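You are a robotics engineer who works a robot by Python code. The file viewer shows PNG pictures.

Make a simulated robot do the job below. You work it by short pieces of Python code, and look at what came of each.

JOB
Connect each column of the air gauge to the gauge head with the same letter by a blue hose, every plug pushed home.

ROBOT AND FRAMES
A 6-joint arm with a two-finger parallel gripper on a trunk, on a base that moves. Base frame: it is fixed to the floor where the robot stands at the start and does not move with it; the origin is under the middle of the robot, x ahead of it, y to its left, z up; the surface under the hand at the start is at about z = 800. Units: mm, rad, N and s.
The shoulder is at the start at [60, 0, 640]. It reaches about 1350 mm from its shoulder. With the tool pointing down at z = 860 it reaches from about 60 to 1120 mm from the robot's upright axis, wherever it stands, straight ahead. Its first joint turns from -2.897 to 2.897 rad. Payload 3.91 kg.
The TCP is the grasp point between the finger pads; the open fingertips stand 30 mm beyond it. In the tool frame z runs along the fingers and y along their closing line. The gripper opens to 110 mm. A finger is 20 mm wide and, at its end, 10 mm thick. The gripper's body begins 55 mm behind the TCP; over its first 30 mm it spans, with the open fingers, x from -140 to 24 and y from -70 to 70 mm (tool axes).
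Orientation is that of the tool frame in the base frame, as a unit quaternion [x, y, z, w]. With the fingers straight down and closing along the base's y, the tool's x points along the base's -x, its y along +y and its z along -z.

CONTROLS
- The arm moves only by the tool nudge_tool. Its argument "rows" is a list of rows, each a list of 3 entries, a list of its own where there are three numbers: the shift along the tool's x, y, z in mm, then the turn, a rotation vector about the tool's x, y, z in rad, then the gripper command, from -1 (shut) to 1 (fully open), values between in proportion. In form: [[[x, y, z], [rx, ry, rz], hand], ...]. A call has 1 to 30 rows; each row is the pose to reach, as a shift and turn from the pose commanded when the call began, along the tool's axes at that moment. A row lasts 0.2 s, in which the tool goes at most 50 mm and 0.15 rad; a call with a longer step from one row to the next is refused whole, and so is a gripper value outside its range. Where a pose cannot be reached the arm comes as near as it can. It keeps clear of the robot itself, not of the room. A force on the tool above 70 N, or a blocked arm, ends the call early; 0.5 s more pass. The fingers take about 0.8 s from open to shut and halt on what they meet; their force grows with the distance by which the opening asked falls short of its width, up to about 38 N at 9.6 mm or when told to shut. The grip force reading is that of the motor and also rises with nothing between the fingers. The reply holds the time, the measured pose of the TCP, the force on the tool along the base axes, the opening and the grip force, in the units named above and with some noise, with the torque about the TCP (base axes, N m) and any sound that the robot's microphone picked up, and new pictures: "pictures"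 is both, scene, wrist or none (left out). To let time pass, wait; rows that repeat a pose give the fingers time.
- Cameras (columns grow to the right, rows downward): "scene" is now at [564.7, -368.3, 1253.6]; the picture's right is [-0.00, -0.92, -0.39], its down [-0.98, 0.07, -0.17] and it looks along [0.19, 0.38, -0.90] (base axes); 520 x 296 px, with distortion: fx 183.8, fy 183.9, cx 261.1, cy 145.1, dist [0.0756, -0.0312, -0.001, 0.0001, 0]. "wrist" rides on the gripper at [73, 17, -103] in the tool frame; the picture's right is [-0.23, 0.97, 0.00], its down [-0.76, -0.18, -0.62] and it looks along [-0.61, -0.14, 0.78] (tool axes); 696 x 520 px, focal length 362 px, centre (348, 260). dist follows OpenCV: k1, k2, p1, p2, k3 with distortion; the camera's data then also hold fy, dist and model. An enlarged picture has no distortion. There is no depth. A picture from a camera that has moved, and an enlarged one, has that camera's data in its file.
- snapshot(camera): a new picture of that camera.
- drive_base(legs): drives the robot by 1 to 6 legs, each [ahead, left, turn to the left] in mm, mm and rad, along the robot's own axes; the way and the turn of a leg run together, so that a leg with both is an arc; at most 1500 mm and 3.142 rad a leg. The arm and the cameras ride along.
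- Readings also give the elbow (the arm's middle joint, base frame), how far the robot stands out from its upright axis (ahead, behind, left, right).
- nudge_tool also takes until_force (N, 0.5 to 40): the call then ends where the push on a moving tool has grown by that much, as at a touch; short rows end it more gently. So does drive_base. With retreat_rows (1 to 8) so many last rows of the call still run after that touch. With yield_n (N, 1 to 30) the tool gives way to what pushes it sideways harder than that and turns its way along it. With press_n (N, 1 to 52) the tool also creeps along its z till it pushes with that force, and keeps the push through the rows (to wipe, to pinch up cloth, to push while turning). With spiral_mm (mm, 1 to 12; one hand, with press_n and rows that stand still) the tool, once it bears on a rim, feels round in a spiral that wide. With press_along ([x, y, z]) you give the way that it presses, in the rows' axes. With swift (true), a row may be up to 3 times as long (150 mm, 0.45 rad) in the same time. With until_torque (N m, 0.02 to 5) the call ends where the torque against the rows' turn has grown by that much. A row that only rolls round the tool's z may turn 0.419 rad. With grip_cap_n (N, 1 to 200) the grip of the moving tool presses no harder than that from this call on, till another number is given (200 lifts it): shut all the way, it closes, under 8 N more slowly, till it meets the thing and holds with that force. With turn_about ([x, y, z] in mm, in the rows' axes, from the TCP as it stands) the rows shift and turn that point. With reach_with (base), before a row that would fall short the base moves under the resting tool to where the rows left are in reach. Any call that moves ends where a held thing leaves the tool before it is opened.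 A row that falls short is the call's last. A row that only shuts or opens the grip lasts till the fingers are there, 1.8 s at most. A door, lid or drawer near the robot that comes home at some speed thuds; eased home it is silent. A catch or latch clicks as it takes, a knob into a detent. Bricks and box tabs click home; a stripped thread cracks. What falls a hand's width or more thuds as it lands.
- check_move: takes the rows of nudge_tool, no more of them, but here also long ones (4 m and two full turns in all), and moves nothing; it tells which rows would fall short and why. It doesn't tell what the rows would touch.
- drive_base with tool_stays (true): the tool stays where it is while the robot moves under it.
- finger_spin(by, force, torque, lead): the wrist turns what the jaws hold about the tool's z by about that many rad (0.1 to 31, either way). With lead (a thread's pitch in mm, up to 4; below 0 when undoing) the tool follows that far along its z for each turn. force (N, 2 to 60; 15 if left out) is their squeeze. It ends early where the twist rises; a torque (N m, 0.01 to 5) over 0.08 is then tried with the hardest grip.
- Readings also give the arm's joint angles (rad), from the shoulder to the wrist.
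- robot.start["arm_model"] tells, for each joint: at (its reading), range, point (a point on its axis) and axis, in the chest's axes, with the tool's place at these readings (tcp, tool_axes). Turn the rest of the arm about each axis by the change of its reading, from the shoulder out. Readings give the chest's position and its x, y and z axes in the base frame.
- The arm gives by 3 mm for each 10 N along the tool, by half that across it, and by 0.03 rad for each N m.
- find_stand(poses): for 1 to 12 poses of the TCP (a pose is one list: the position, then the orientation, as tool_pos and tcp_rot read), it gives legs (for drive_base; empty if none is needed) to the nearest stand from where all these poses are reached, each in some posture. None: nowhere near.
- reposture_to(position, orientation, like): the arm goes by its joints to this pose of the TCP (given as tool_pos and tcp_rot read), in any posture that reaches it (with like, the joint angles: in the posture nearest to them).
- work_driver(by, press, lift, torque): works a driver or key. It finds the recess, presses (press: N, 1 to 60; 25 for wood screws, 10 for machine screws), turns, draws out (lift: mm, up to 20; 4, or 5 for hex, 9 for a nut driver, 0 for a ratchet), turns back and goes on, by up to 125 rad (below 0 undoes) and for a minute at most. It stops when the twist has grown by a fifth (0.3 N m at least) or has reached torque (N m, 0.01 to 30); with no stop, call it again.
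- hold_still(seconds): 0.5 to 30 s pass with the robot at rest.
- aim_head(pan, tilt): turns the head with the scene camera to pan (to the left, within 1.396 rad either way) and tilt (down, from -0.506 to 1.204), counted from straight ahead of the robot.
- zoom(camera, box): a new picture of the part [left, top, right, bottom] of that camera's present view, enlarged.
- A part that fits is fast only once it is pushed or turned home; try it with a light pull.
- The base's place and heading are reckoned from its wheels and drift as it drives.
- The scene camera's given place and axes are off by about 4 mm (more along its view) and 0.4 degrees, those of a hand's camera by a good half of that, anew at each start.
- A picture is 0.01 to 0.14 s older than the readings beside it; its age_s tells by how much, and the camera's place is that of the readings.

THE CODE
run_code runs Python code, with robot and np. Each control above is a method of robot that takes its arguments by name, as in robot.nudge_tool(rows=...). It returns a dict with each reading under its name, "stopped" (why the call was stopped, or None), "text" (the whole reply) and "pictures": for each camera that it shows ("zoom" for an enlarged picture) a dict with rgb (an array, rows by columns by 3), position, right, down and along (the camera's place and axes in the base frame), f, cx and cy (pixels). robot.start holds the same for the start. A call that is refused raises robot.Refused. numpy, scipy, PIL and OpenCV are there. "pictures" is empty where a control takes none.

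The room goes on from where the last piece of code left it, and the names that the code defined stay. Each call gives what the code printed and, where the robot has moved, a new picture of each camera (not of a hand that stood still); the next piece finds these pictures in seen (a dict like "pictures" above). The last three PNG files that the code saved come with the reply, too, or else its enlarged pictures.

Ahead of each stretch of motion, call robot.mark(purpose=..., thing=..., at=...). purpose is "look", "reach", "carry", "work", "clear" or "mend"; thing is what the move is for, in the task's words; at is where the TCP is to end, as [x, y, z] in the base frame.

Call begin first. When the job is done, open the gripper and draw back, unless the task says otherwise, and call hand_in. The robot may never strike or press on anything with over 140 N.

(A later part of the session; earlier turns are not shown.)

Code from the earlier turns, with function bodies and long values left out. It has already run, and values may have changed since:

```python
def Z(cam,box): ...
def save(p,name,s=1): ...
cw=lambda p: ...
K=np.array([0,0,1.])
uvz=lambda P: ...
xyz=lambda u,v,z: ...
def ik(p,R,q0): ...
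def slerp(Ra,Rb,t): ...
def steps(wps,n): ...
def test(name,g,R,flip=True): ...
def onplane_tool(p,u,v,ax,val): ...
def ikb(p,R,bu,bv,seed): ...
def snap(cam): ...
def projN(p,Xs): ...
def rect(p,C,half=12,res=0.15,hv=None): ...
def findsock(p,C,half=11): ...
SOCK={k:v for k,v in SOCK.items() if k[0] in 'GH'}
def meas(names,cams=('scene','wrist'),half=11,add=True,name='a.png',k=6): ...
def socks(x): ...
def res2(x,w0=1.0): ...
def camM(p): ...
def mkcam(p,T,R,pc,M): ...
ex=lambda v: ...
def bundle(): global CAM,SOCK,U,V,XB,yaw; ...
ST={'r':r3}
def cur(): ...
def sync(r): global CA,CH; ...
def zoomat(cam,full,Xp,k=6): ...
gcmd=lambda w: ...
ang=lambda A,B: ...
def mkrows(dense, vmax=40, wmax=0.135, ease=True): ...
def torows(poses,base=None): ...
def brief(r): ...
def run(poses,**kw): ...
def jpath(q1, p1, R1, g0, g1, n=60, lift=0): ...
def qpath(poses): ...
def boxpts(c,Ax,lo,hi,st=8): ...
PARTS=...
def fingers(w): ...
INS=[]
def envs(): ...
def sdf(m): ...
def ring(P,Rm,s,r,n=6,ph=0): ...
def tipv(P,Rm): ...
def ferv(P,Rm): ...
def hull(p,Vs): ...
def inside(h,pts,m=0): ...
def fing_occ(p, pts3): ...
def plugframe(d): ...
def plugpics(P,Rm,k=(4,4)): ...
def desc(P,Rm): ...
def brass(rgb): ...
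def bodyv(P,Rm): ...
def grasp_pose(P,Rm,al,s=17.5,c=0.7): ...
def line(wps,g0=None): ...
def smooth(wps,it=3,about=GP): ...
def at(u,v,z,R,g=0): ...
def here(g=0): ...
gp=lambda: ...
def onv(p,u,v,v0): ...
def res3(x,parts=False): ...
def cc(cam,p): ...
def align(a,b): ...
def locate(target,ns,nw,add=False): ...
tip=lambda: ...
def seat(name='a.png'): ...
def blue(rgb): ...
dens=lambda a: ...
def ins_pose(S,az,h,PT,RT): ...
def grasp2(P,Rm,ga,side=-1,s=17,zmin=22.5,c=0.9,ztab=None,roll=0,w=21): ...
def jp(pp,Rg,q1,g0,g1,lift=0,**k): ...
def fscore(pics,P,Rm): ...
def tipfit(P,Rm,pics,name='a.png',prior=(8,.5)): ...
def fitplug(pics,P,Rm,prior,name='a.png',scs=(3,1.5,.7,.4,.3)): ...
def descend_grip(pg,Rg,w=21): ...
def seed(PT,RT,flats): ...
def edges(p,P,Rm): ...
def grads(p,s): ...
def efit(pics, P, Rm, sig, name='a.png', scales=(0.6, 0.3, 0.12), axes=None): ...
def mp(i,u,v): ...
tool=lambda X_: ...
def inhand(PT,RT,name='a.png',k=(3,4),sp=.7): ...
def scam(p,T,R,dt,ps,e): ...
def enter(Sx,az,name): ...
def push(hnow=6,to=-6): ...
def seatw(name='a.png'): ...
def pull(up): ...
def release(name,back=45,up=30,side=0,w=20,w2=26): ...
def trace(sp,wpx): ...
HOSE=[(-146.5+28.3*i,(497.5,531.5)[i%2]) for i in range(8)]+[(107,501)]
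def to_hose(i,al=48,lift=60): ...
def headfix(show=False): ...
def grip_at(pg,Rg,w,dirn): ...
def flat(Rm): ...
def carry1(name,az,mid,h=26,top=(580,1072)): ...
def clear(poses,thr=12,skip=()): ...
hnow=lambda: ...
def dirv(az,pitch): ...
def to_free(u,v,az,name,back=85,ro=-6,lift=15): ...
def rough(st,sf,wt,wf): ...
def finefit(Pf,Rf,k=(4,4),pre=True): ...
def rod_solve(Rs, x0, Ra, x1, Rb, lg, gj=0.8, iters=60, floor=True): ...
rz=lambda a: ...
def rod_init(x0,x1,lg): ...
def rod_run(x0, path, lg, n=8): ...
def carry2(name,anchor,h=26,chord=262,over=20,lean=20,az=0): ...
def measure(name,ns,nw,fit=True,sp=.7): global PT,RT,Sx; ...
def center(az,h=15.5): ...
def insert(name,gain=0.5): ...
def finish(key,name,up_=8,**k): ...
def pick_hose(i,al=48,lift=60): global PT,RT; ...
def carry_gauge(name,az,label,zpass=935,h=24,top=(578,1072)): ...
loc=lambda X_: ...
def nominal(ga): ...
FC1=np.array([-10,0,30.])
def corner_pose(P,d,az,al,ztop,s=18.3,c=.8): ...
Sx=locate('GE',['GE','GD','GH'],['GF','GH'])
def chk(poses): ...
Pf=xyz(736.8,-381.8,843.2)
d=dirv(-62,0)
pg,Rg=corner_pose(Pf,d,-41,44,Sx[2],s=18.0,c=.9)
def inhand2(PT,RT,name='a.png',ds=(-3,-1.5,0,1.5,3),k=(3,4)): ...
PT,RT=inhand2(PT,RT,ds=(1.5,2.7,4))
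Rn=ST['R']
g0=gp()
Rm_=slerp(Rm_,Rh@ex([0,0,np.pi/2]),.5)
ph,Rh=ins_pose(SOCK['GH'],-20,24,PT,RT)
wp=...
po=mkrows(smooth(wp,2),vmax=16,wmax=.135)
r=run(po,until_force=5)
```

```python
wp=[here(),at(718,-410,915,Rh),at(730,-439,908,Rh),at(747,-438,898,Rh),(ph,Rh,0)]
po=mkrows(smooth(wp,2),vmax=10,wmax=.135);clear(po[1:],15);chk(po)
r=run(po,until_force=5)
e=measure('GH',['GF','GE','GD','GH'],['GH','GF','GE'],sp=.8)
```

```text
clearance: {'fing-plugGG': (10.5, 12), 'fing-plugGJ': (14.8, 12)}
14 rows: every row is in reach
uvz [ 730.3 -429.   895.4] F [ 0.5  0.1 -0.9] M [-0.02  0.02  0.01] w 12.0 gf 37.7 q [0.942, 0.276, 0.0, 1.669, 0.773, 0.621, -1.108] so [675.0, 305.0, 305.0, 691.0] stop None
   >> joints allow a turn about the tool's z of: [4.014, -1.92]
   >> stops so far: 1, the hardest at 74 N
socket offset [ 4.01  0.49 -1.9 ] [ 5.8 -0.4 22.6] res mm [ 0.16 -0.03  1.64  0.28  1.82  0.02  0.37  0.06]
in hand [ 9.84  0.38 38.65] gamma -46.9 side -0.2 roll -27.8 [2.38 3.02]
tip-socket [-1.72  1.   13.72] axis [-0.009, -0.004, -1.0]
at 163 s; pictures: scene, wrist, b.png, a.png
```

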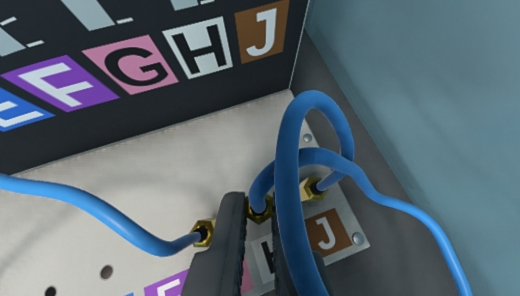

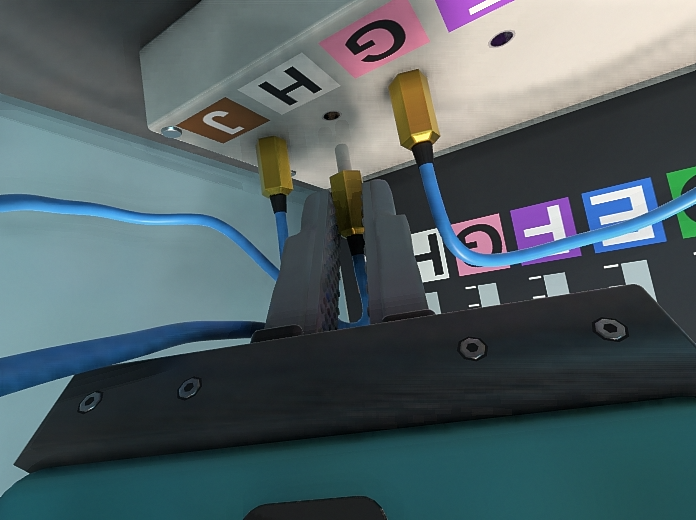

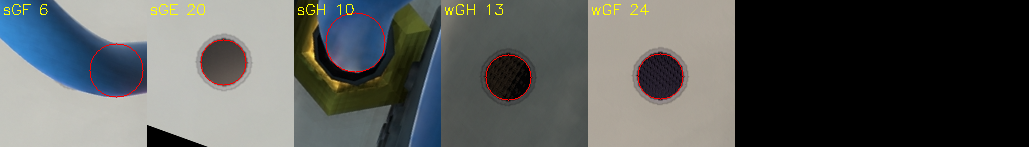

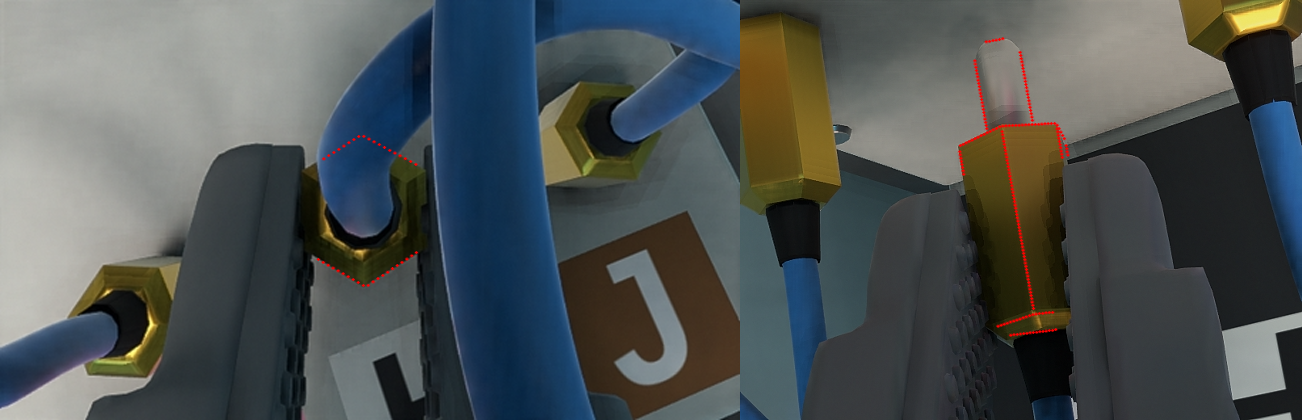

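```python
headfix(True)
e=measure('GH',['GE','GD'],['GH','GF'],sp=.8)
p0,R_=ins_pose(Sx,-20,15.5,PT,RT)
r=run(mkrows(line([(p0+K*3,R_,0),(p0,R_,0)],0),vmax=4),until_force=5)
e=measure('GH',['GE','GD'],['GH','GF'],fit=False)
seatw()
```

```text
dt [0.0076, -0.0058] 2.2 0.7 0.54
socket offset [ 1.24  0.2  -1.04] [-0.3  0.  -4.2] res mm [ 0.07  0.06  0.15 -0.06 -0.01  0.09]
in hand [ 9.86  0.42 38.64] gamma -47.0 side -0.3 roll -27.4 [2.39 3.  ]
tip-socket [ 1.02  1.31 12.86] axis [-0.01, -0.006, -1.0]
uvz [ 727.  -432.   883.1] F [0.1 0.1 0.4] M [-0.01  0.01 -0.01] w 12.0 gf 38.0 q [0.948, 0.284, 0.0, 1.682, 0.812, 0.618, -1.152] so [673.0, 305.0, 305.0, 693.0] stop None
   >> joints allow a turn about the tool's z of: [4.189, -1.745]
   >> stops so far: 1, the hardest at 74 N
socket offset [-0.46 -0.55 -0.91] [ 1.2 -0.2 -0.5] res mm [0.09 0.02 0.15 0.06]
tip-socket [-0.27 -0.46  0.49] axis [-0.005, 0.001, -1.0]
at 164 s; pictures: scene, wrist, b.png, a.png
```

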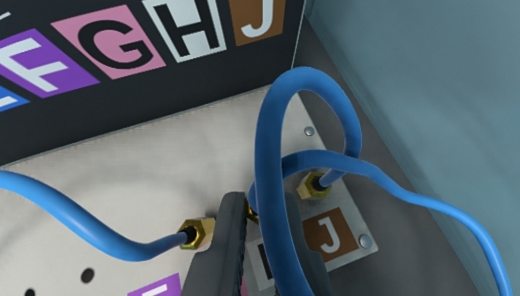

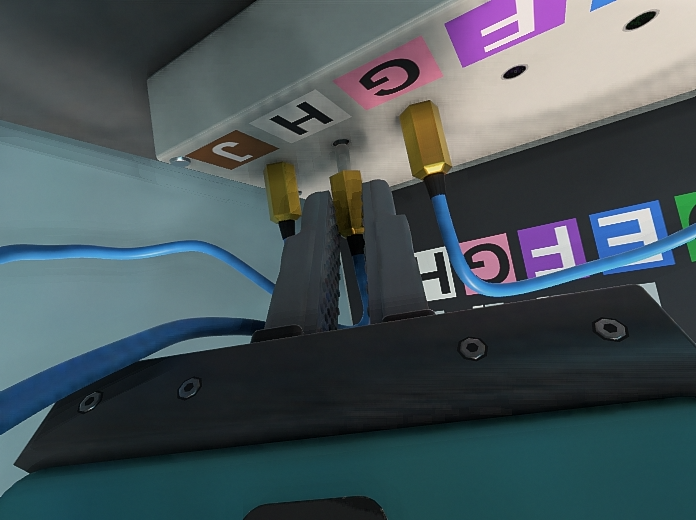

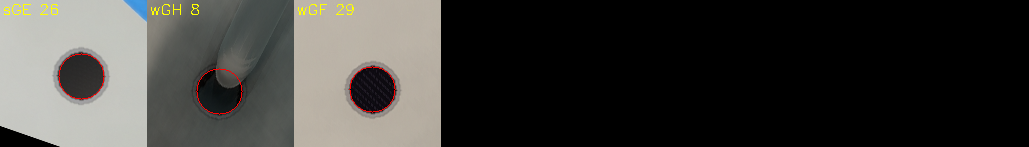

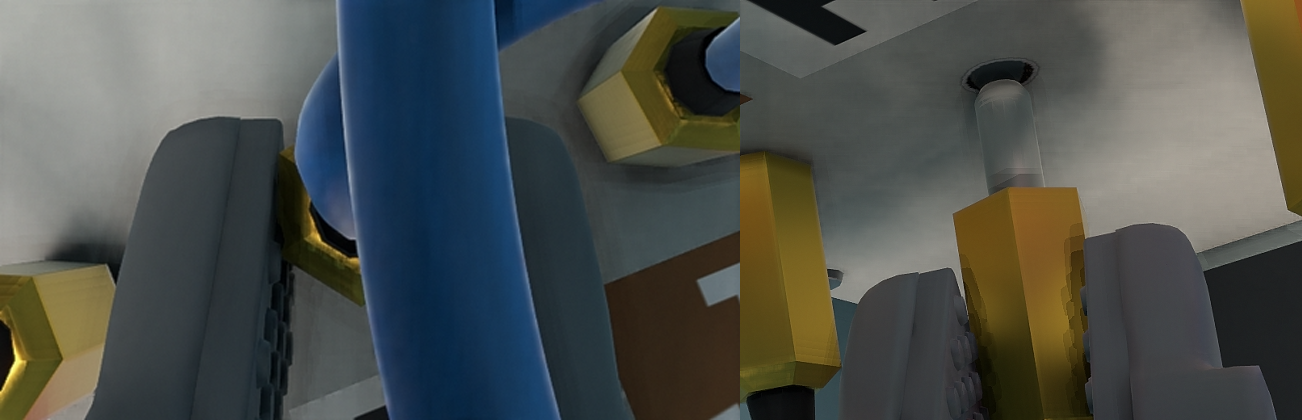

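```python
def brief(r):
    print('uvz',uvz(np.array(r['tool_pos'])).round(1),'F',uvz(np.array(r['wrist_force'])).round(1),'M',uvz(np.array(r['wrist_torque'])).round(2),'w',r['grip_width'],'q',r['joint angles'])
    known=('t:','tool_pos','tcp_rot','wrist_','grip_width','grasp_force','joint angles','elbow','robot x','stands out','chest','head pan','joints allow','stops so far: 1,')
    for l in r['text'].split('\n'):
        if not l.startswith(known): print('   >>',l)
ok=insert('plug into column H',0.5);print(ok)
def pull(up):
    T_=ST['T'].copy();R_=ST['R'].copy();F=np.array(ST['r']['wrist_force']);hd=R_[:,2]*[1,1,0];hd/=np.linalg.norm(hd);lf=np.cross(K,hd)
    side=np.clip(F@lf*0.25,-1.5,1.5)*lf
    r=run([(T_+(side-0.9*hd+K*up)*f,R_,0) for f in (.55,1,1)]);m=(ST['T']-T_)[2];print('rose',round(m,2));return r,m
if ok: r,m=pull(8.5)
```

```text
uvz [ 727.2 -430.9  876.2] F [-5.6  2.9  3.4] M [0.05 0.26 0.  ] w 12.0 q [0.948, 0.288, 0.0, 1.689, 0.813, 0.611, -1.157]
h 7.5
uvz [ 725.8 -430.2  869.2] F [-4.9  1.1 12.7] M [-0.03 -0.06 -0.05] w 12.0 q [0.949, 0.293, 0.0, 1.702, 0.852, 0.599, -1.192]
   >> heard: snap
moved [-1.32  0.72 -7.  ]
h 0.7
True
uvz [ 726.3 -430.6  869.5] F [-3.3  3.2 -2.6] M [0.08 0.25 0.02] w 12.0 q [0.949, 0.293, 0.0, 1.696, 0.827, 0.611, -1.169]
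rose 0.3
at 168 s; pictures: scene, wrist, a.png
```

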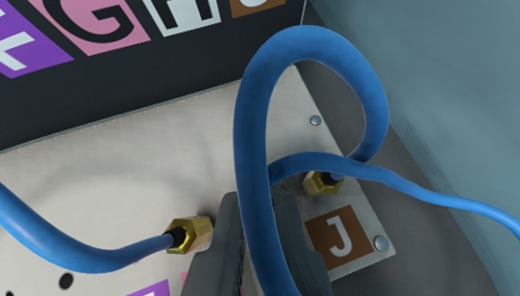

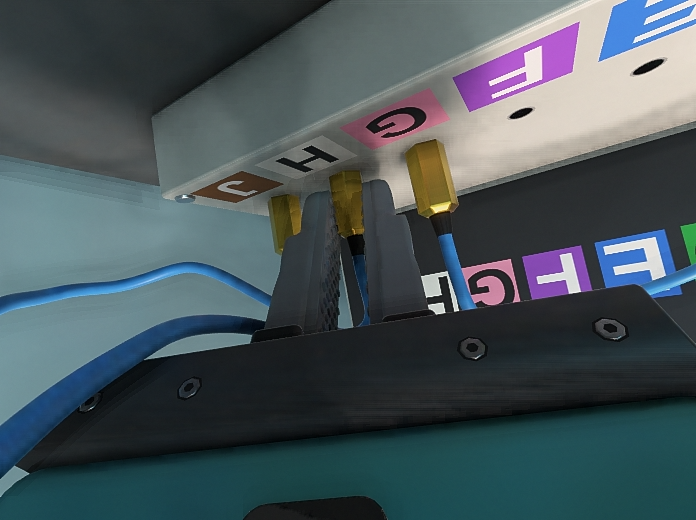

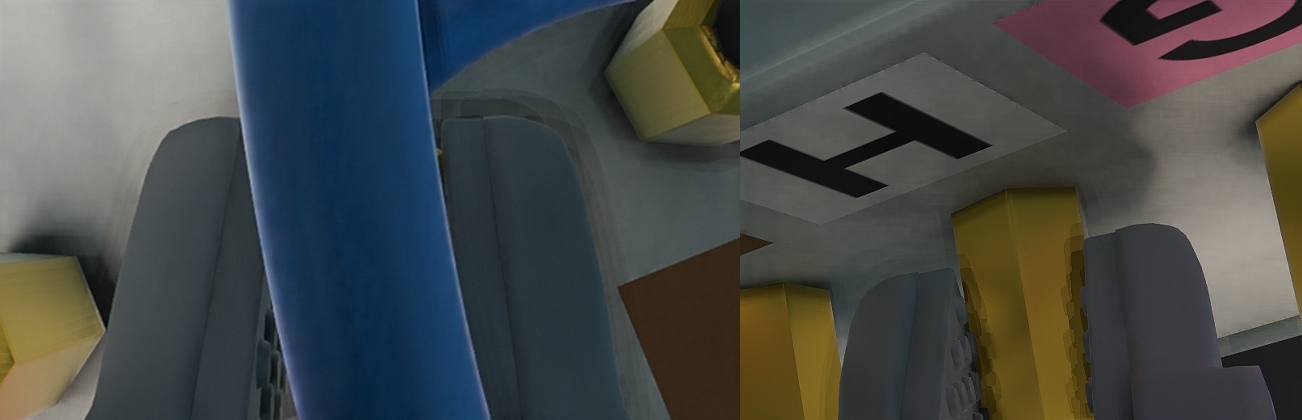

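```python
def letgo(name,back=60,w=19,side=0,guard=3):
    F=np.array(ST['r']['wrist_force']);T_=ST['T']+np.clip(F*0.25,-1.5,1.5);R_=ST['R'].copy();z=R_[:,2];lf=np.cross(K,z);lf/=np.linalg.norm(lf)
    pe=T_-back*z+side*lf
    robot.mark(purpose='clear',thing=name,at=pe.round().tolist())
    r=run([(T_,R_,w),(T_,R_,w)]);T_=ST['T'].copy();R_=ST['R'].copy()
    ds=np.arange(5,back+.1,5)
    return run([(T_-d*z+side*lf*max(0,d-25)/max(back-25,1),R_,w) for d in ds],until_force=guard)
INS.append('GH');r=letgo('plug in column H',back=60,w=18,side=12)
```

```text
uvz [ 728.3 -429.2  870.3] F [-0.4 -0.2  0. ] M [-0.01  0.01 -0.01] w 17.6 q [0.948, 0.29, 0.0, 1.698, 0.836, 0.609, -1.176]
uvz [ 689.9 -406.   910.3] F [-0.   0.3 -0.1] M [ 0.01 -0.03  0.  ] w 17.6 q [0.972, 0.204, 0.0, 1.74, 0.808, 0.653, -1.15]
at 171 s; pictures: scene, wrist
```

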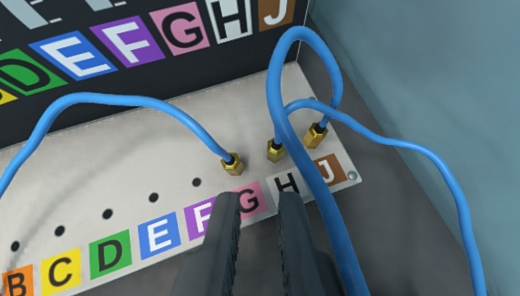

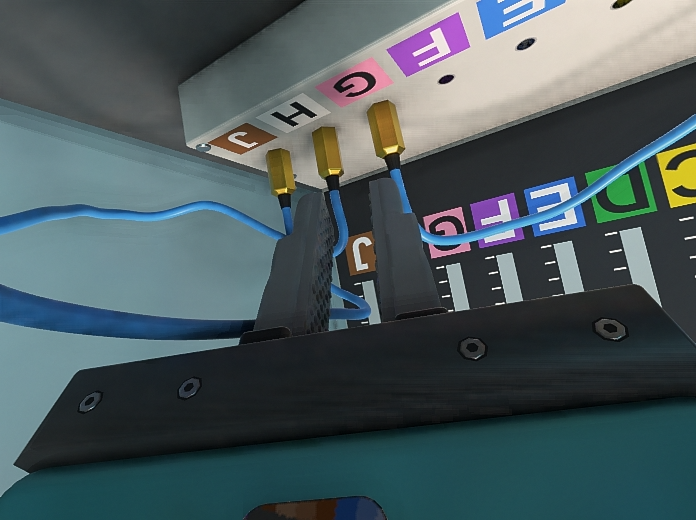

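```python
def to_free(u,v,az,name,back=75,ro=0,lift=25,pitch=-22,ga=60):
    Rf=plugframe(dirv(az,pitch));Pf=xyz(u,v,808)
    pg,Rg,zc=grasp2(Pf,Rf,ga,roll=ro);pp=pg-back*Rg[:,2]
    q1,c=ik(pp,Rg,np.array([.8,.2,0,1.7,0.1,1.3,0.3]))
    po=jp(pp,Rg,q1,22,22,lift,vmax=35);clear(po,20);chk(po)
    robot.mark(purpose='reach',thing=name,at=pg.round().tolist())
    r=run(po);headfix(True);return Pf,Rf
Pf,Rf=to_free(668,-165,120,'free plug of the hose from column G')
```

```text
clearance: {}
12 rows: every row is in reach
uvz [ 682.4 -187.8  913.5] F [ 0.6 -0.   0. ] M [-0.    0.03  0.02] w 21.7 q [0.674, 0.169, 0.0, 1.665, 0.051, 1.435, 0.363]
dt [-0.0036, -0.0042] 3.4 0.7 0.75
at 174 s; pictures: scene, wrist, 788_zoom.png
```

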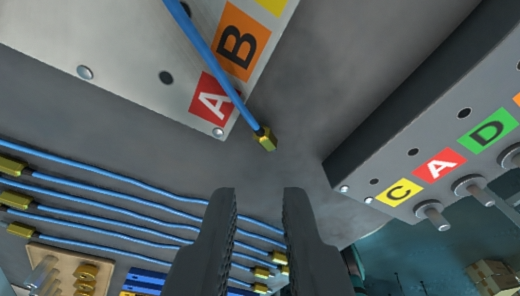

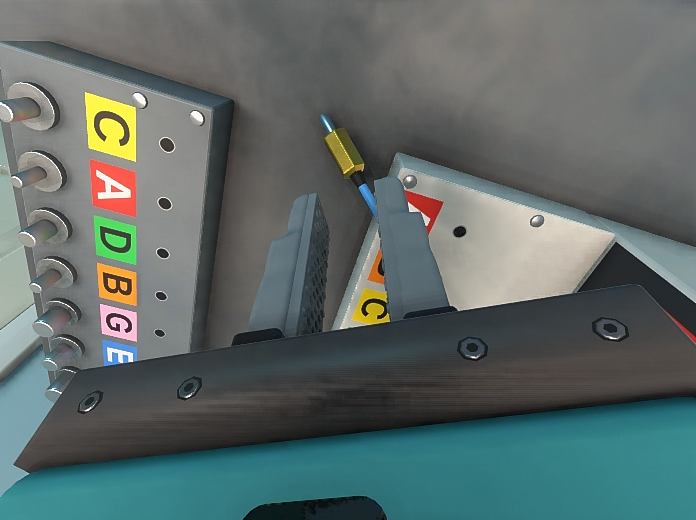

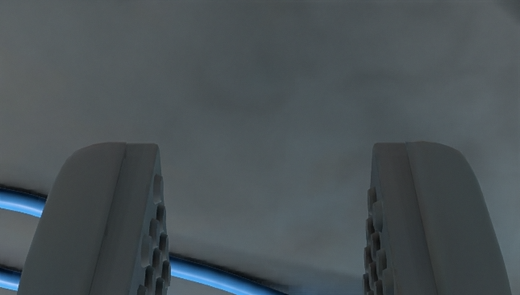

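```python
Pf,Rf=finefit(*rough((273,151),(257,128),(323,115),(362,184)))
def options(gas=(58,),ros=(-15,-8,0,8),w=21):
  for ga in gas:
    for ro in ros:
        pg,Rg,zc=grasp2(Pf,Rf,ga,roll=ro,s=17.5);print(ga,ro,round(zc,1),'hex roll',round((np.degrees(np.arctan2((Rg.T@Rf)[1,1],(Rg.T@Rf)[1,0]))+30)%60-30),end=' ');clear([(pg,Rg,w)],25)
options()
```

```text
rough [ 657. -167.  805.] [ 688. -192.  828.] [0.5 0.1] 45.5
plug front [ 665.52 -174.95  810.42] az 142.5 pitch -32.6 roll -6.0
[2.8 3.3] tip [ 656.2 -167.8  802.9]
58 -15 22.5 hex roll -9 clearance: {'fing-table': (7.8, 0), 'fing-gbase': (8.0, 0)}
58 -8 22.5 hex roll -2 clearance: {'fing-table': (9.9, 0), 'fing-gbase': (6.6, 0)}
58 0 22.5 hex roll 6 clearance: {'fing-table': (12.2, 0), 'fing-gbase': (5.0, 0)}
58 8 22.5 hex roll 14 clearance: {'fing-table': (9.9, 0), 'fing-gbase': (3.7, 0)}
at 174 s; pictures: a.png
```

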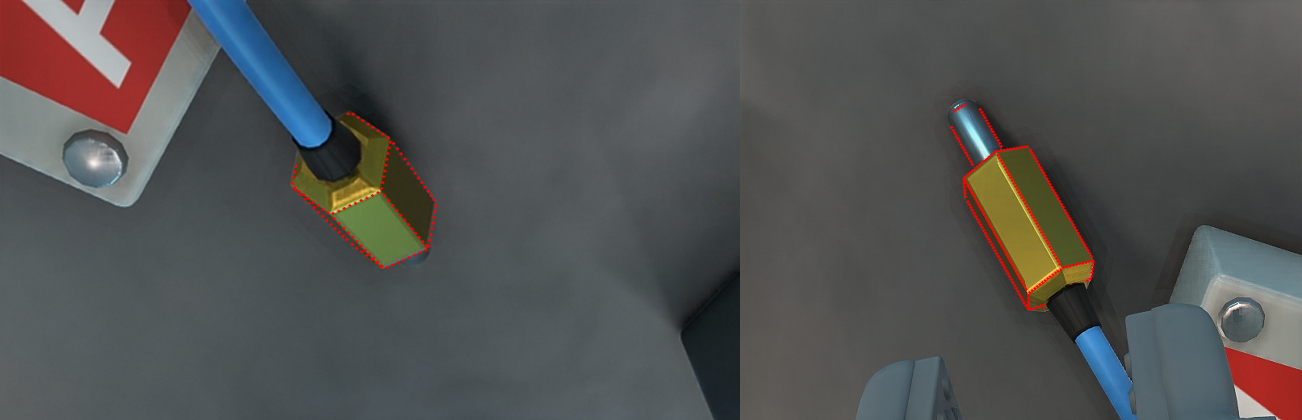

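```python
def grip_free(ga=58,ro=0,w=22,s=17.5):
    global PT,RT
    pg,Rg,zc=grasp2(Pf,Rf,ga,roll=ro,s=s);z=Rg[:,2]
    po=mkrows(smooth([here(w),(pg-52*z,Rg,w),(pg-26*z,Rg,w),(pg-4*z,Rg,w)]),vmax=15,wmax=.13)[:-1]+[(pg-3.5*z,Rg,w),(pg-1*z,Rg,w),(pg,Rg,w),(pg,Rg,w),(pg,Rg,0)]
    c=clear(po[:-1],8);chk(po)
    if c and min(v[0] for v in c.values())<0.3: raise RuntimeError('too close')
    r=run(po);headfix()
    PT,RT=inhand2(*seed(Rg.T@(Pf-pg),Rg.T@Rf,r['grip_width']<12.4),ds=(-1.5,0,1.5))
grip_free(58,-6)
```

```text
clearance: {'fing-gbase': (6.3, 6)}
12 rows: every row is in reach
uvz [ 675.5 -187.3  839.4] F [ 0.2 -0.6  1.1] M [0.   0.   0.03] w 13.4 q [0.689, 0.143, 0.0, 1.833, 0.098, 1.154, -0.14]
   >> mean force: [0.37, 0.06, -0.13]
in hand [14.04 -0.43 32.01] gamma -52.3 side -1.1 roll -3.9 [3.03 3.48]
at 177 s; pictures: scene, wrist, a.png
```

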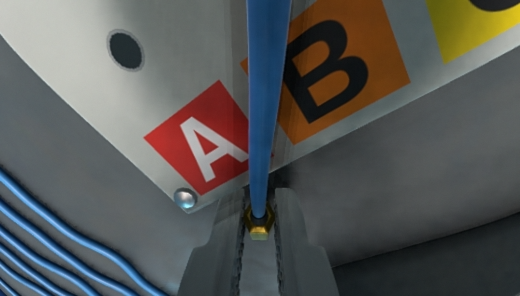

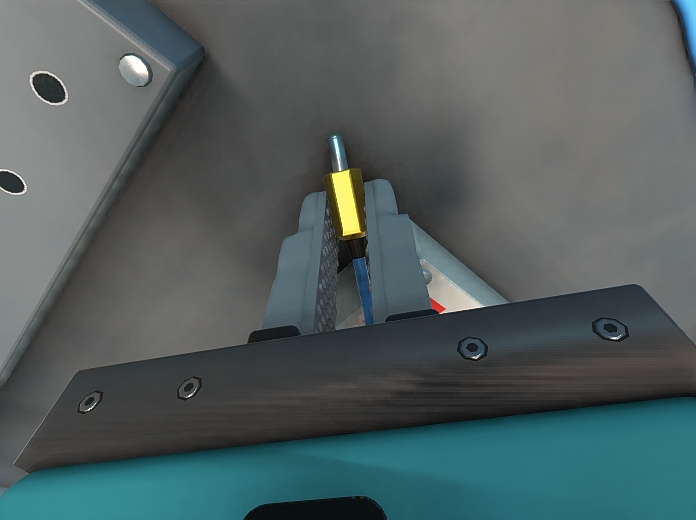

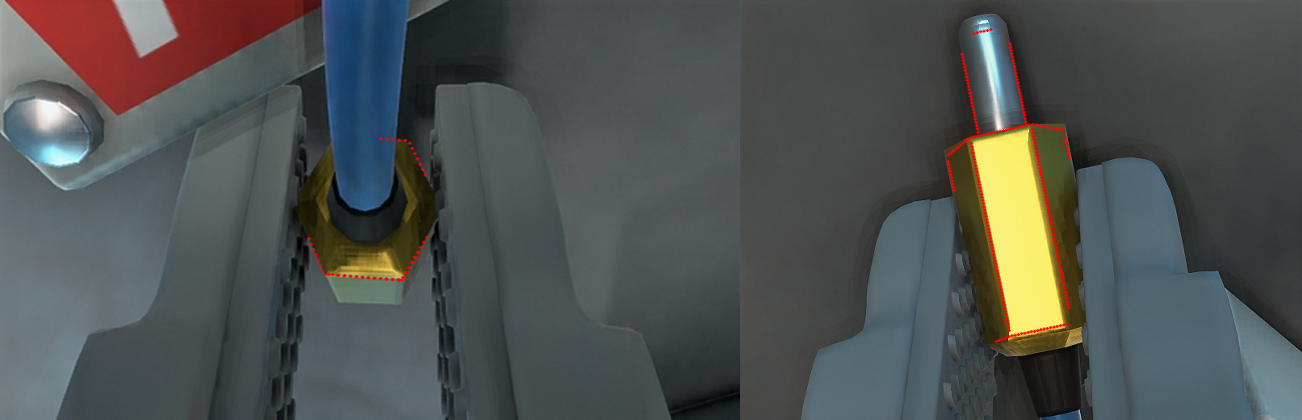

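```python
def inhand2(PT,RT,name='a.png',ds=(-1.5,0,1.5),k=(3,4)):
    P=ST['T']+ST['R']@PT;Rm=ST['R']@RT;pics=plugpics(P,Rm,k);sig=[.7,.3,.7,.015,.015,.12];best=None;n=np.cross(Rm[:,2],ST['R'][:,1])
    for s,t in [(s,0) for s in ds]+[(0,-1),(0,1)]:
        o=efit(pics,P+s*Rm[:,2]+t*n,Rm,sig,None,scales=(.25,.15),axes=ST['R']);sc=o[2]-.03*((s/1.5)**2+t*t)
        if best is None or sc>best[0]: best=(sc,o)
    P,Rm,s,m=efit(pics,best[1][0],best[1][1],sig,name,scales=(.15,),axes=ST['R'])
    PT2=ST['R'].T@(P-ST['T']);RT2=ST['R'].T@Rm;d=RT2[:,2]
    print('in hand',PT2.round(2),'gamma',round(np.degrees(np.arctan2(-d[0],d[2])),1),'side',round(np.degrees(np.arcsin(d[1])),1),'roll',round(np.degrees(np.arcsin(RT2[1,1])),1),m)
    return PT2,RT2
pg,Rg,zc=grasp2(Pf,Rf,58,roll=-6,s=17.5)
PT,RT=inhand2(*seed(Rg.T@(Pf-pg),Rg.T@Rf,False))
```

```text
in hand [15.8  -0.08 29.88] gamma -58.9 side -0.3 roll -2.0 [2.94 3.7 ]
at 177 s; pictures: a.png
```

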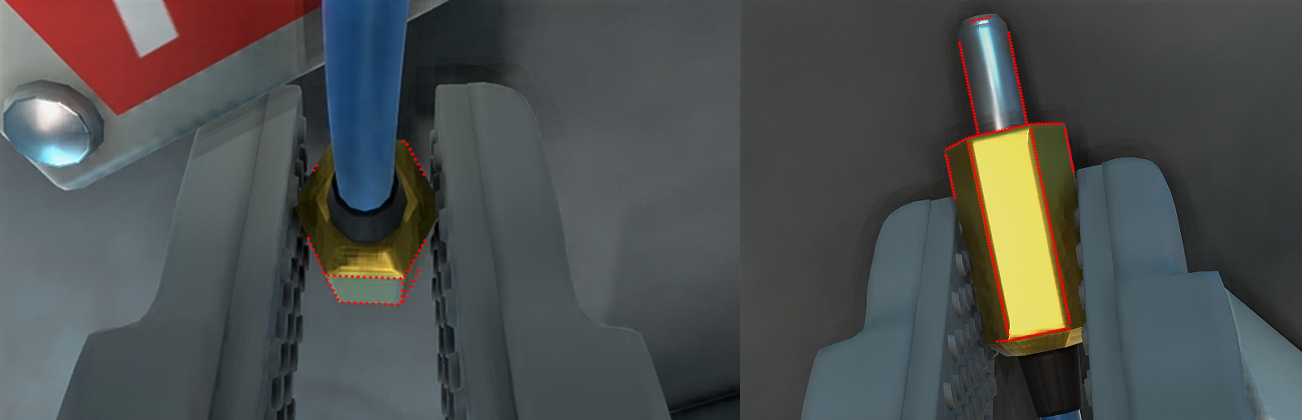

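```python
import inspect
print(INS,PT,RT,uvz(ST['T']))
```

```text
['HH', 'GJ', 'HJ', 'GG', 'GH'] [15.8  -0.08 29.88] [[-0.01 -0.52  0.86]
 [ 1.   -0.04 -0.01]
 [ 0.03  0.86  0.52]] [ 675.49 -187.32  839.4 ]
at 177 s; pictures: none, as the robot has not moved
```

```python
po,ph,Rh=carry2('HG','GG',chord=258,over=14,lean=12)
for p,R,w in po: print(uvz(p+R@PT).round(0), end='; ')
r1=robot.snapshot(camera='scene');r2=robot.snapshot(camera='wrist')
from PIL import Image
Image.fromarray(r1['pictures']['scene']['rgb']).resize((1040,592),Image.LANCZOS).save('a.png');Image.fromarray(r2['pictures']['wrist']['rgb']).save('b.png')
```

```text
clearance: {'fing-hblock': (4.8, 21)}
21 rows: every row is in reach
max chord 272.0
[ 664. -177.  823.]; [ 663. -177.  849.]; [ 659. -179.  875.]; [ 651. -185.  898.]; [ 641. -193.  914.]; [ 631. -202.  925.]; [ 619. -211.  934.]; [ 605. -221.  940.]; [ 589. -231.  943.]; [ 571. -243.  943.]; [ 552. -256.  941.]; [ 535. -273.  939.]; [ 520. -293.  936.]; [ 509. -315.  933.]; [ 502. -339.  928.]; [ 508. -359.  920.]; [ 532. -355.  910.]; [ 554. -348.  898.]; [ 574. -340.  883.]; [ 583. -336.  870.]; [ 584. -336.  862.];
at 177 s; pictures: scene, wrist, a.png, b.png
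```

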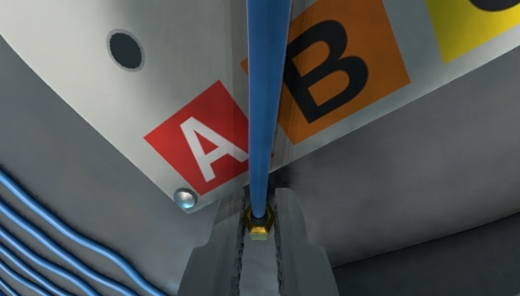

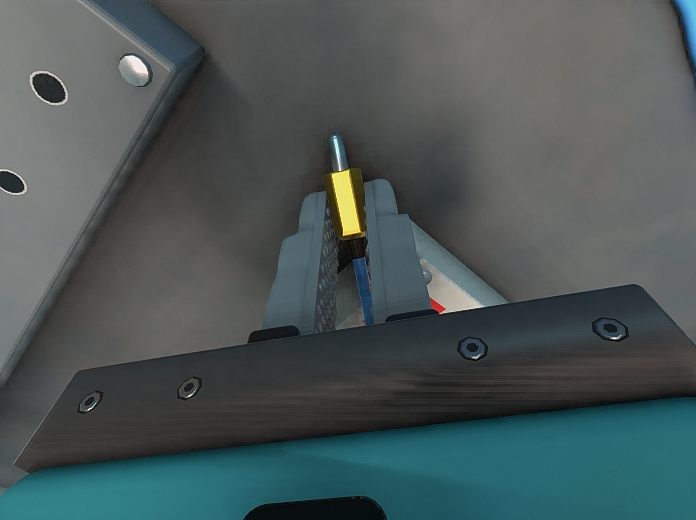

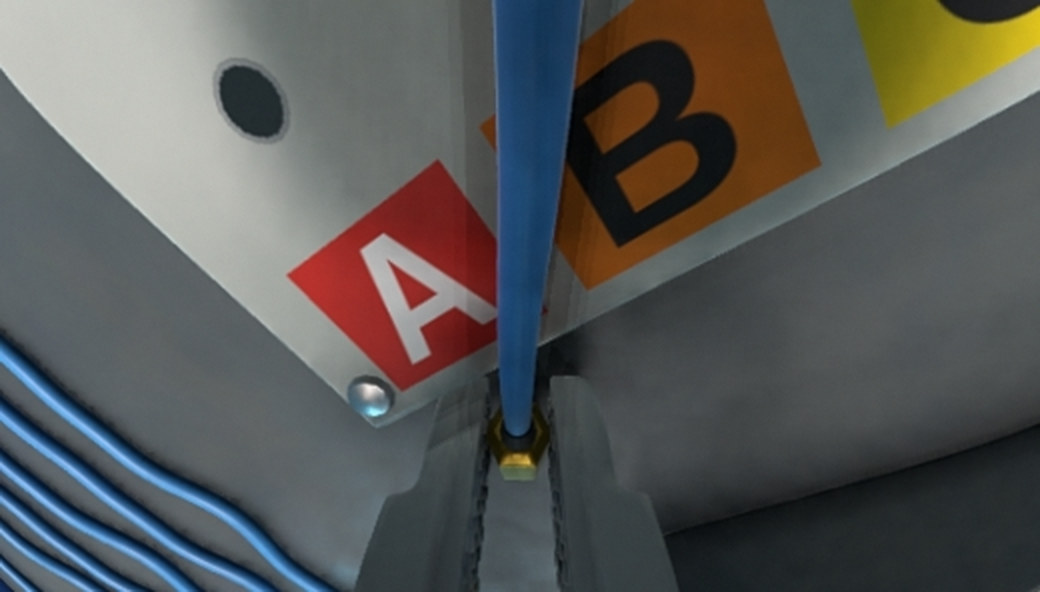

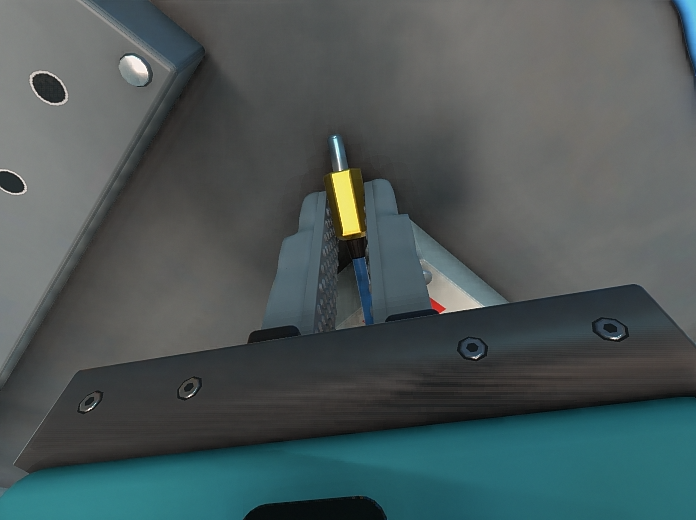

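```python
robot.mark(purpose='carry',thing='plug of blue hose G to gauge head G',at=(ph-K*26).round().tolist())
r=run(po)
```

```text
uvz [ 565.2 -337.6  892.7] F [-0.   0.3  1.2] M [ 0.03  0.02 -0.01] w 13.4 q [1.173, 0.091, 0.0, 1.988, 1.22, 1.002, -1.857]
at 181 s; pictures: scene, wrist
```

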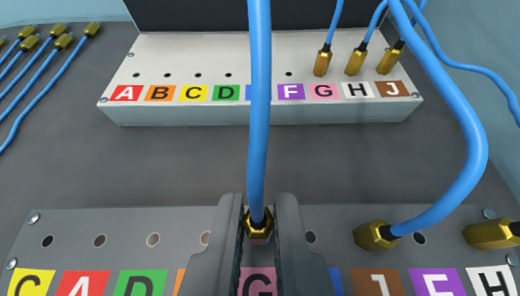

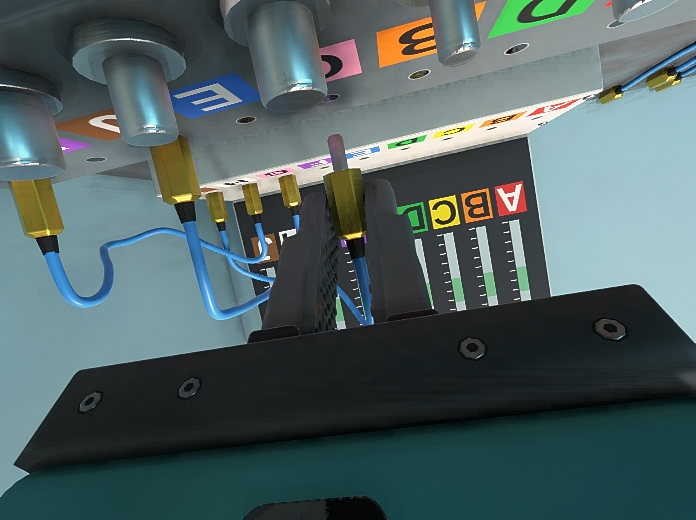

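```python
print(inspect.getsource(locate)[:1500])
e=measure('HG',['HA','HD','HE'],['HE','HB','HD'],sp=1.2)
```

```text
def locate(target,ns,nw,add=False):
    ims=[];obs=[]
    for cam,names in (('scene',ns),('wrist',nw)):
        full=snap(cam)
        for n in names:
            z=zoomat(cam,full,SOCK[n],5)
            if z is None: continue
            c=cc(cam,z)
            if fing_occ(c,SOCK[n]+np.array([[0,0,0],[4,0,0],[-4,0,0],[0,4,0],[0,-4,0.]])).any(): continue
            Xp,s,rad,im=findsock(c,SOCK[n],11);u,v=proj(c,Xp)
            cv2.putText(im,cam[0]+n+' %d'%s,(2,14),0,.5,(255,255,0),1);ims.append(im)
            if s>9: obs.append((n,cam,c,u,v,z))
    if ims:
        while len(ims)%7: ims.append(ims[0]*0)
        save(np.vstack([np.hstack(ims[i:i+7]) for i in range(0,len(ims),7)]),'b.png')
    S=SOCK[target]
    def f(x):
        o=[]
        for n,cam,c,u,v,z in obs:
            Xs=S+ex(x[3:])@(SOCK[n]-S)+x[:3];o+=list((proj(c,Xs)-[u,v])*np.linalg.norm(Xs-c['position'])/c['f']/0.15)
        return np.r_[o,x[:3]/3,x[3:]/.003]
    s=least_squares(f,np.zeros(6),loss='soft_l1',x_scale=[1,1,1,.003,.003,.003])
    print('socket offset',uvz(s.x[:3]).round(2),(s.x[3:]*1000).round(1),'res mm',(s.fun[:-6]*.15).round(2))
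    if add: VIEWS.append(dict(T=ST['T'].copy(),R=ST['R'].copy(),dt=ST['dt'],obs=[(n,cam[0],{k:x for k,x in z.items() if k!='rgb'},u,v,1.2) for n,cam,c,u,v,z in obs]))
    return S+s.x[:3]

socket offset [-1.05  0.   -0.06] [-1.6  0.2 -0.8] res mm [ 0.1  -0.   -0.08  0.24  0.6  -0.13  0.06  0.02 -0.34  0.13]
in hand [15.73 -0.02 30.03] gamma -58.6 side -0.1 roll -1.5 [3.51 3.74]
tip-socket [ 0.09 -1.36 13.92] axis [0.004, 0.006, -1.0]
at 181 s; pictures: b.png, a.png
```

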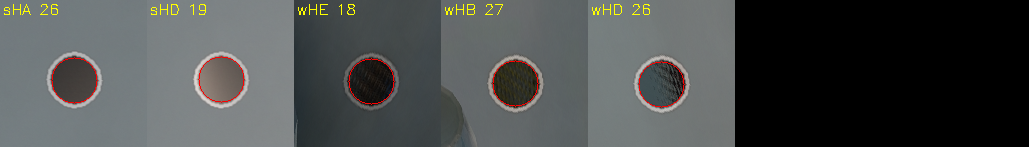

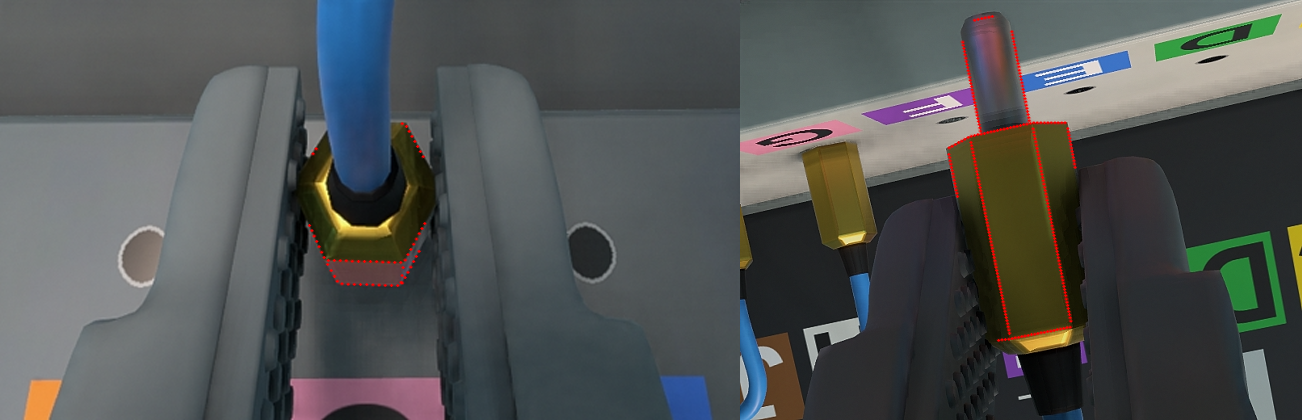

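```python
p0,R_=ins_pose(Sx,0,15.5,PT,RT)
r=run(mkrows(line([(p0+K*3,R_,0),(p0,R_,0)],0),vmax=4))
e=measure('HG',['HA','HD','HE'],['HE','HB','HD','HG'],fit=False)
```

```text
uvz [ 566.7 -335.5  878.1] F [ 0.  -0.2 -1.3] M [ 0.01  0.02 -0.01] w 13.4 q [1.171, 0.098, 0.0, 2.007, 1.234, 0.997, -1.895]
socket offset [ 0.55 -0.56 -0.44] [-0.5  0.1 -0.2] res mm [-0.03 -0.   -0.03  0.    0.23  0.02  0.47 -0.06  0.06 -0.03 -0.28 -0.01]
tip-socket [-0.01  1.24 -0.3 ] axis [0.004, 0.0, -1.0]
at 183 s; pictures: scene, wrist, b.png
```

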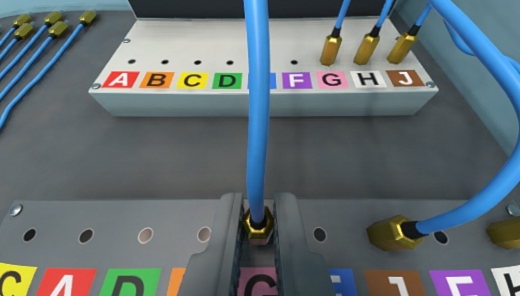

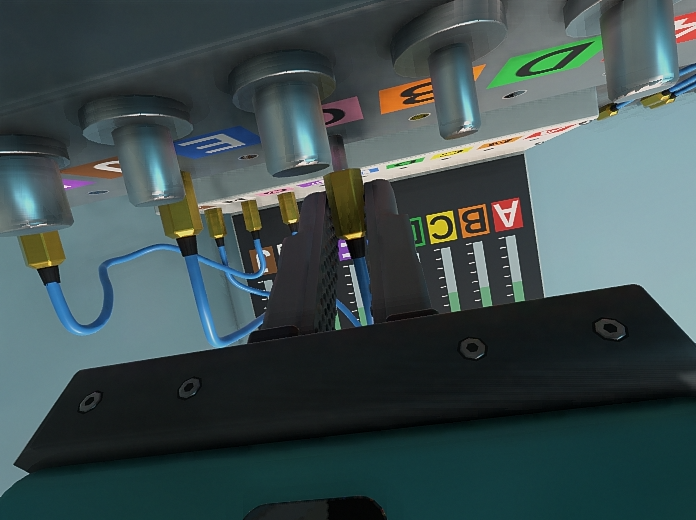

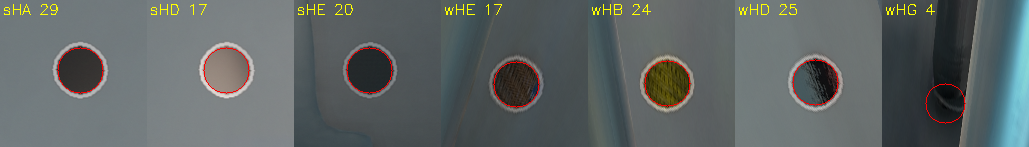

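```python
def insert(name,gain=0.5):
    T_=ST['T'].copy();R_=ST['R'].copy();h0=(T_+R_@PT-Sx)[2];e=(Sx-tip())*[1,1,0]*gain
    robot.mark(purpose='work',thing=name,at=(T_-K*h0).round().tolist())
    hs=[h for h in (h0-3,h0-6,h0-9) if h>18.5]+[h for h in (17.5,15.5,13.5,11,8.5,6) if h<h0-.8]
    if h0<15.3 and np.linalg.norm(e)>.5: hs=[h0]+hs
    r=run([(T_+e+K*(h-h0),R_,0) for h in hs],until_force=11)
    h=(ST['T']+ST['R']@PT-Sx)[2];print('h',round(h,1))
    if h>10: print('NOT ENTERED');seatw();return False
    r=push(h if r['stopped'] else 6,-6);h=(ST['T']+ST['R']@PT-Sx)[2];print('h',round(h,1));seatw()
    return 'snap' in r['text']
ok=insert('plug of blue hose G into gauge head G',gain=0.7);print(ok)
if ok: r,m=pull(8.5)
```

```text
uvz [ 566.2 -335.6  873.7] F [ 1.2 -4.3  4. ] M [-0.21 -0.12 -0.04] w 13.4 q [1.173, 0.101, 0.0, 2.014, 1.246, 0.988, -1.915]
h 9.4
uvz [ 566.5 -336.2  863.7] F [-0.2 -8.6  9.8] M [-0.29 -0.18 -0.09] w 13.4 q [1.171, 0.108, 0.0, 2.026, 1.262, 0.979, -1.941]
   >> heard: snap
moved [  0.28  -0.56 -10.  ]
h -0.6
True
uvz [ 566.5 -335.7  866. ] F [-1.1 -2.1 -8.7] M [-0.05  0.14 -0.01] w 13.4 q [1.171, 0.106, 0.0, 2.018, 1.236, 0.983, -1.913]
rose 2.3
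at 186 s; pictures: scene, wrist, a.png
```

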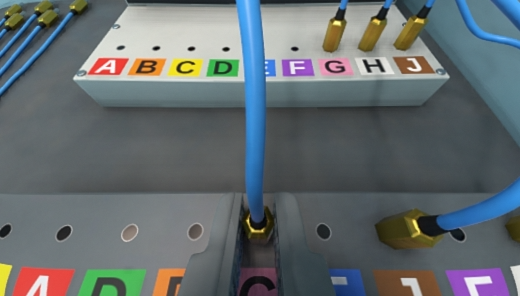

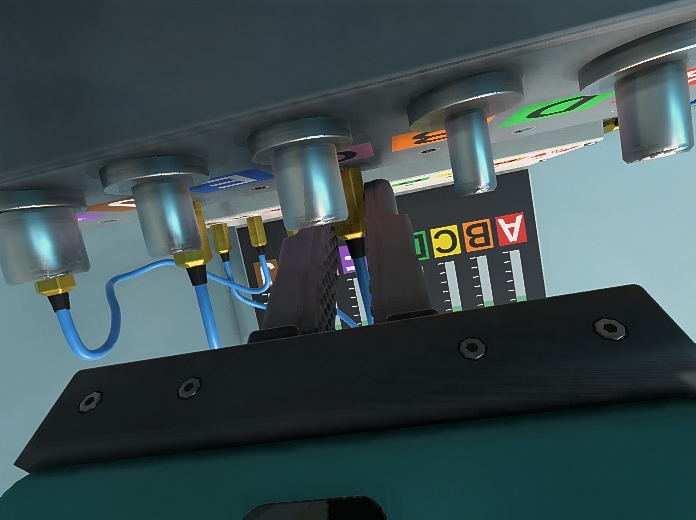

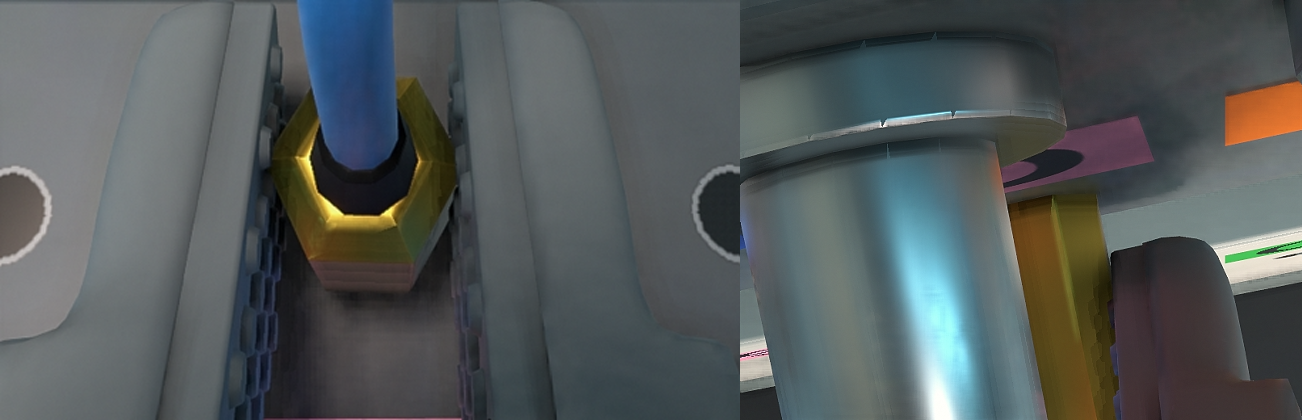

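```python
INS.append('HG')
r=release('plug of blue hose G in gauge head G',up=60,side=40,w=19,w2=23)
```

```text
uvz [ 506.5 -298.   964.5] F [-0.7  0.8 -0.2] M [-0.04 -0.03  0.03] w 22.4 q [1.246, -0.047, 0.0, 2.0, 1.127, 1.114, -1.758]
at 190 s; pictures: scene, wrist
```

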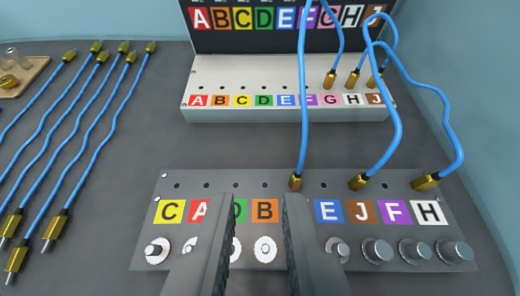

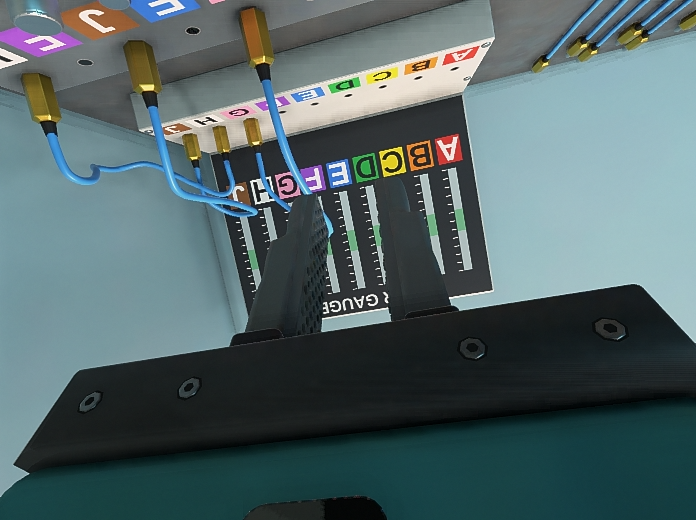

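```python
headfix(True)
fs=snap('scene');fw=snap('wrist');Sf=cc('scene',fs);Wf=cc('wrist',fw)
save(fs,'a.png',2.5)
z=Z('wrist',[150,0,430,280]);save(z,'b.png')
print({k:v.shape for k,v in PARTS.items()},{k:(v.min(0).round(),v.max(0).round()) for k,v in PARTS.items()})
print(HOSE)
```

```text
dt [0.0104, -0.0014] 2.6 0.9 0.79
{'body': (272, 3), 'rear': (384, 3), 'wcam': (144, 3), 'head': (462, 3)} {'body': (array([-24., -54., -85.]), array([ 24.,  54., -55.])), 'rear': (array([ -45.,  -58., -265.]), array([ 45.,  58., -85.])), 'wcam': (array([  50.,  -15., -137.]), array([114.,  51., -86.])), 'head': (array([-114.,  -40., -156.]), array([-28.,  40., -33.]))}
[(-146.5, 497.5), (-118.2, 531.5), (-89.9, 497.5), (-61.599999999999994, 531.5), (-33.3, 497.5), (-5.0, 531.5), (23.30000000000001, 497.5), (51.599999999999994, 531.5), (107, 501)]
at 190 s; pictures: a.png, b.png
```

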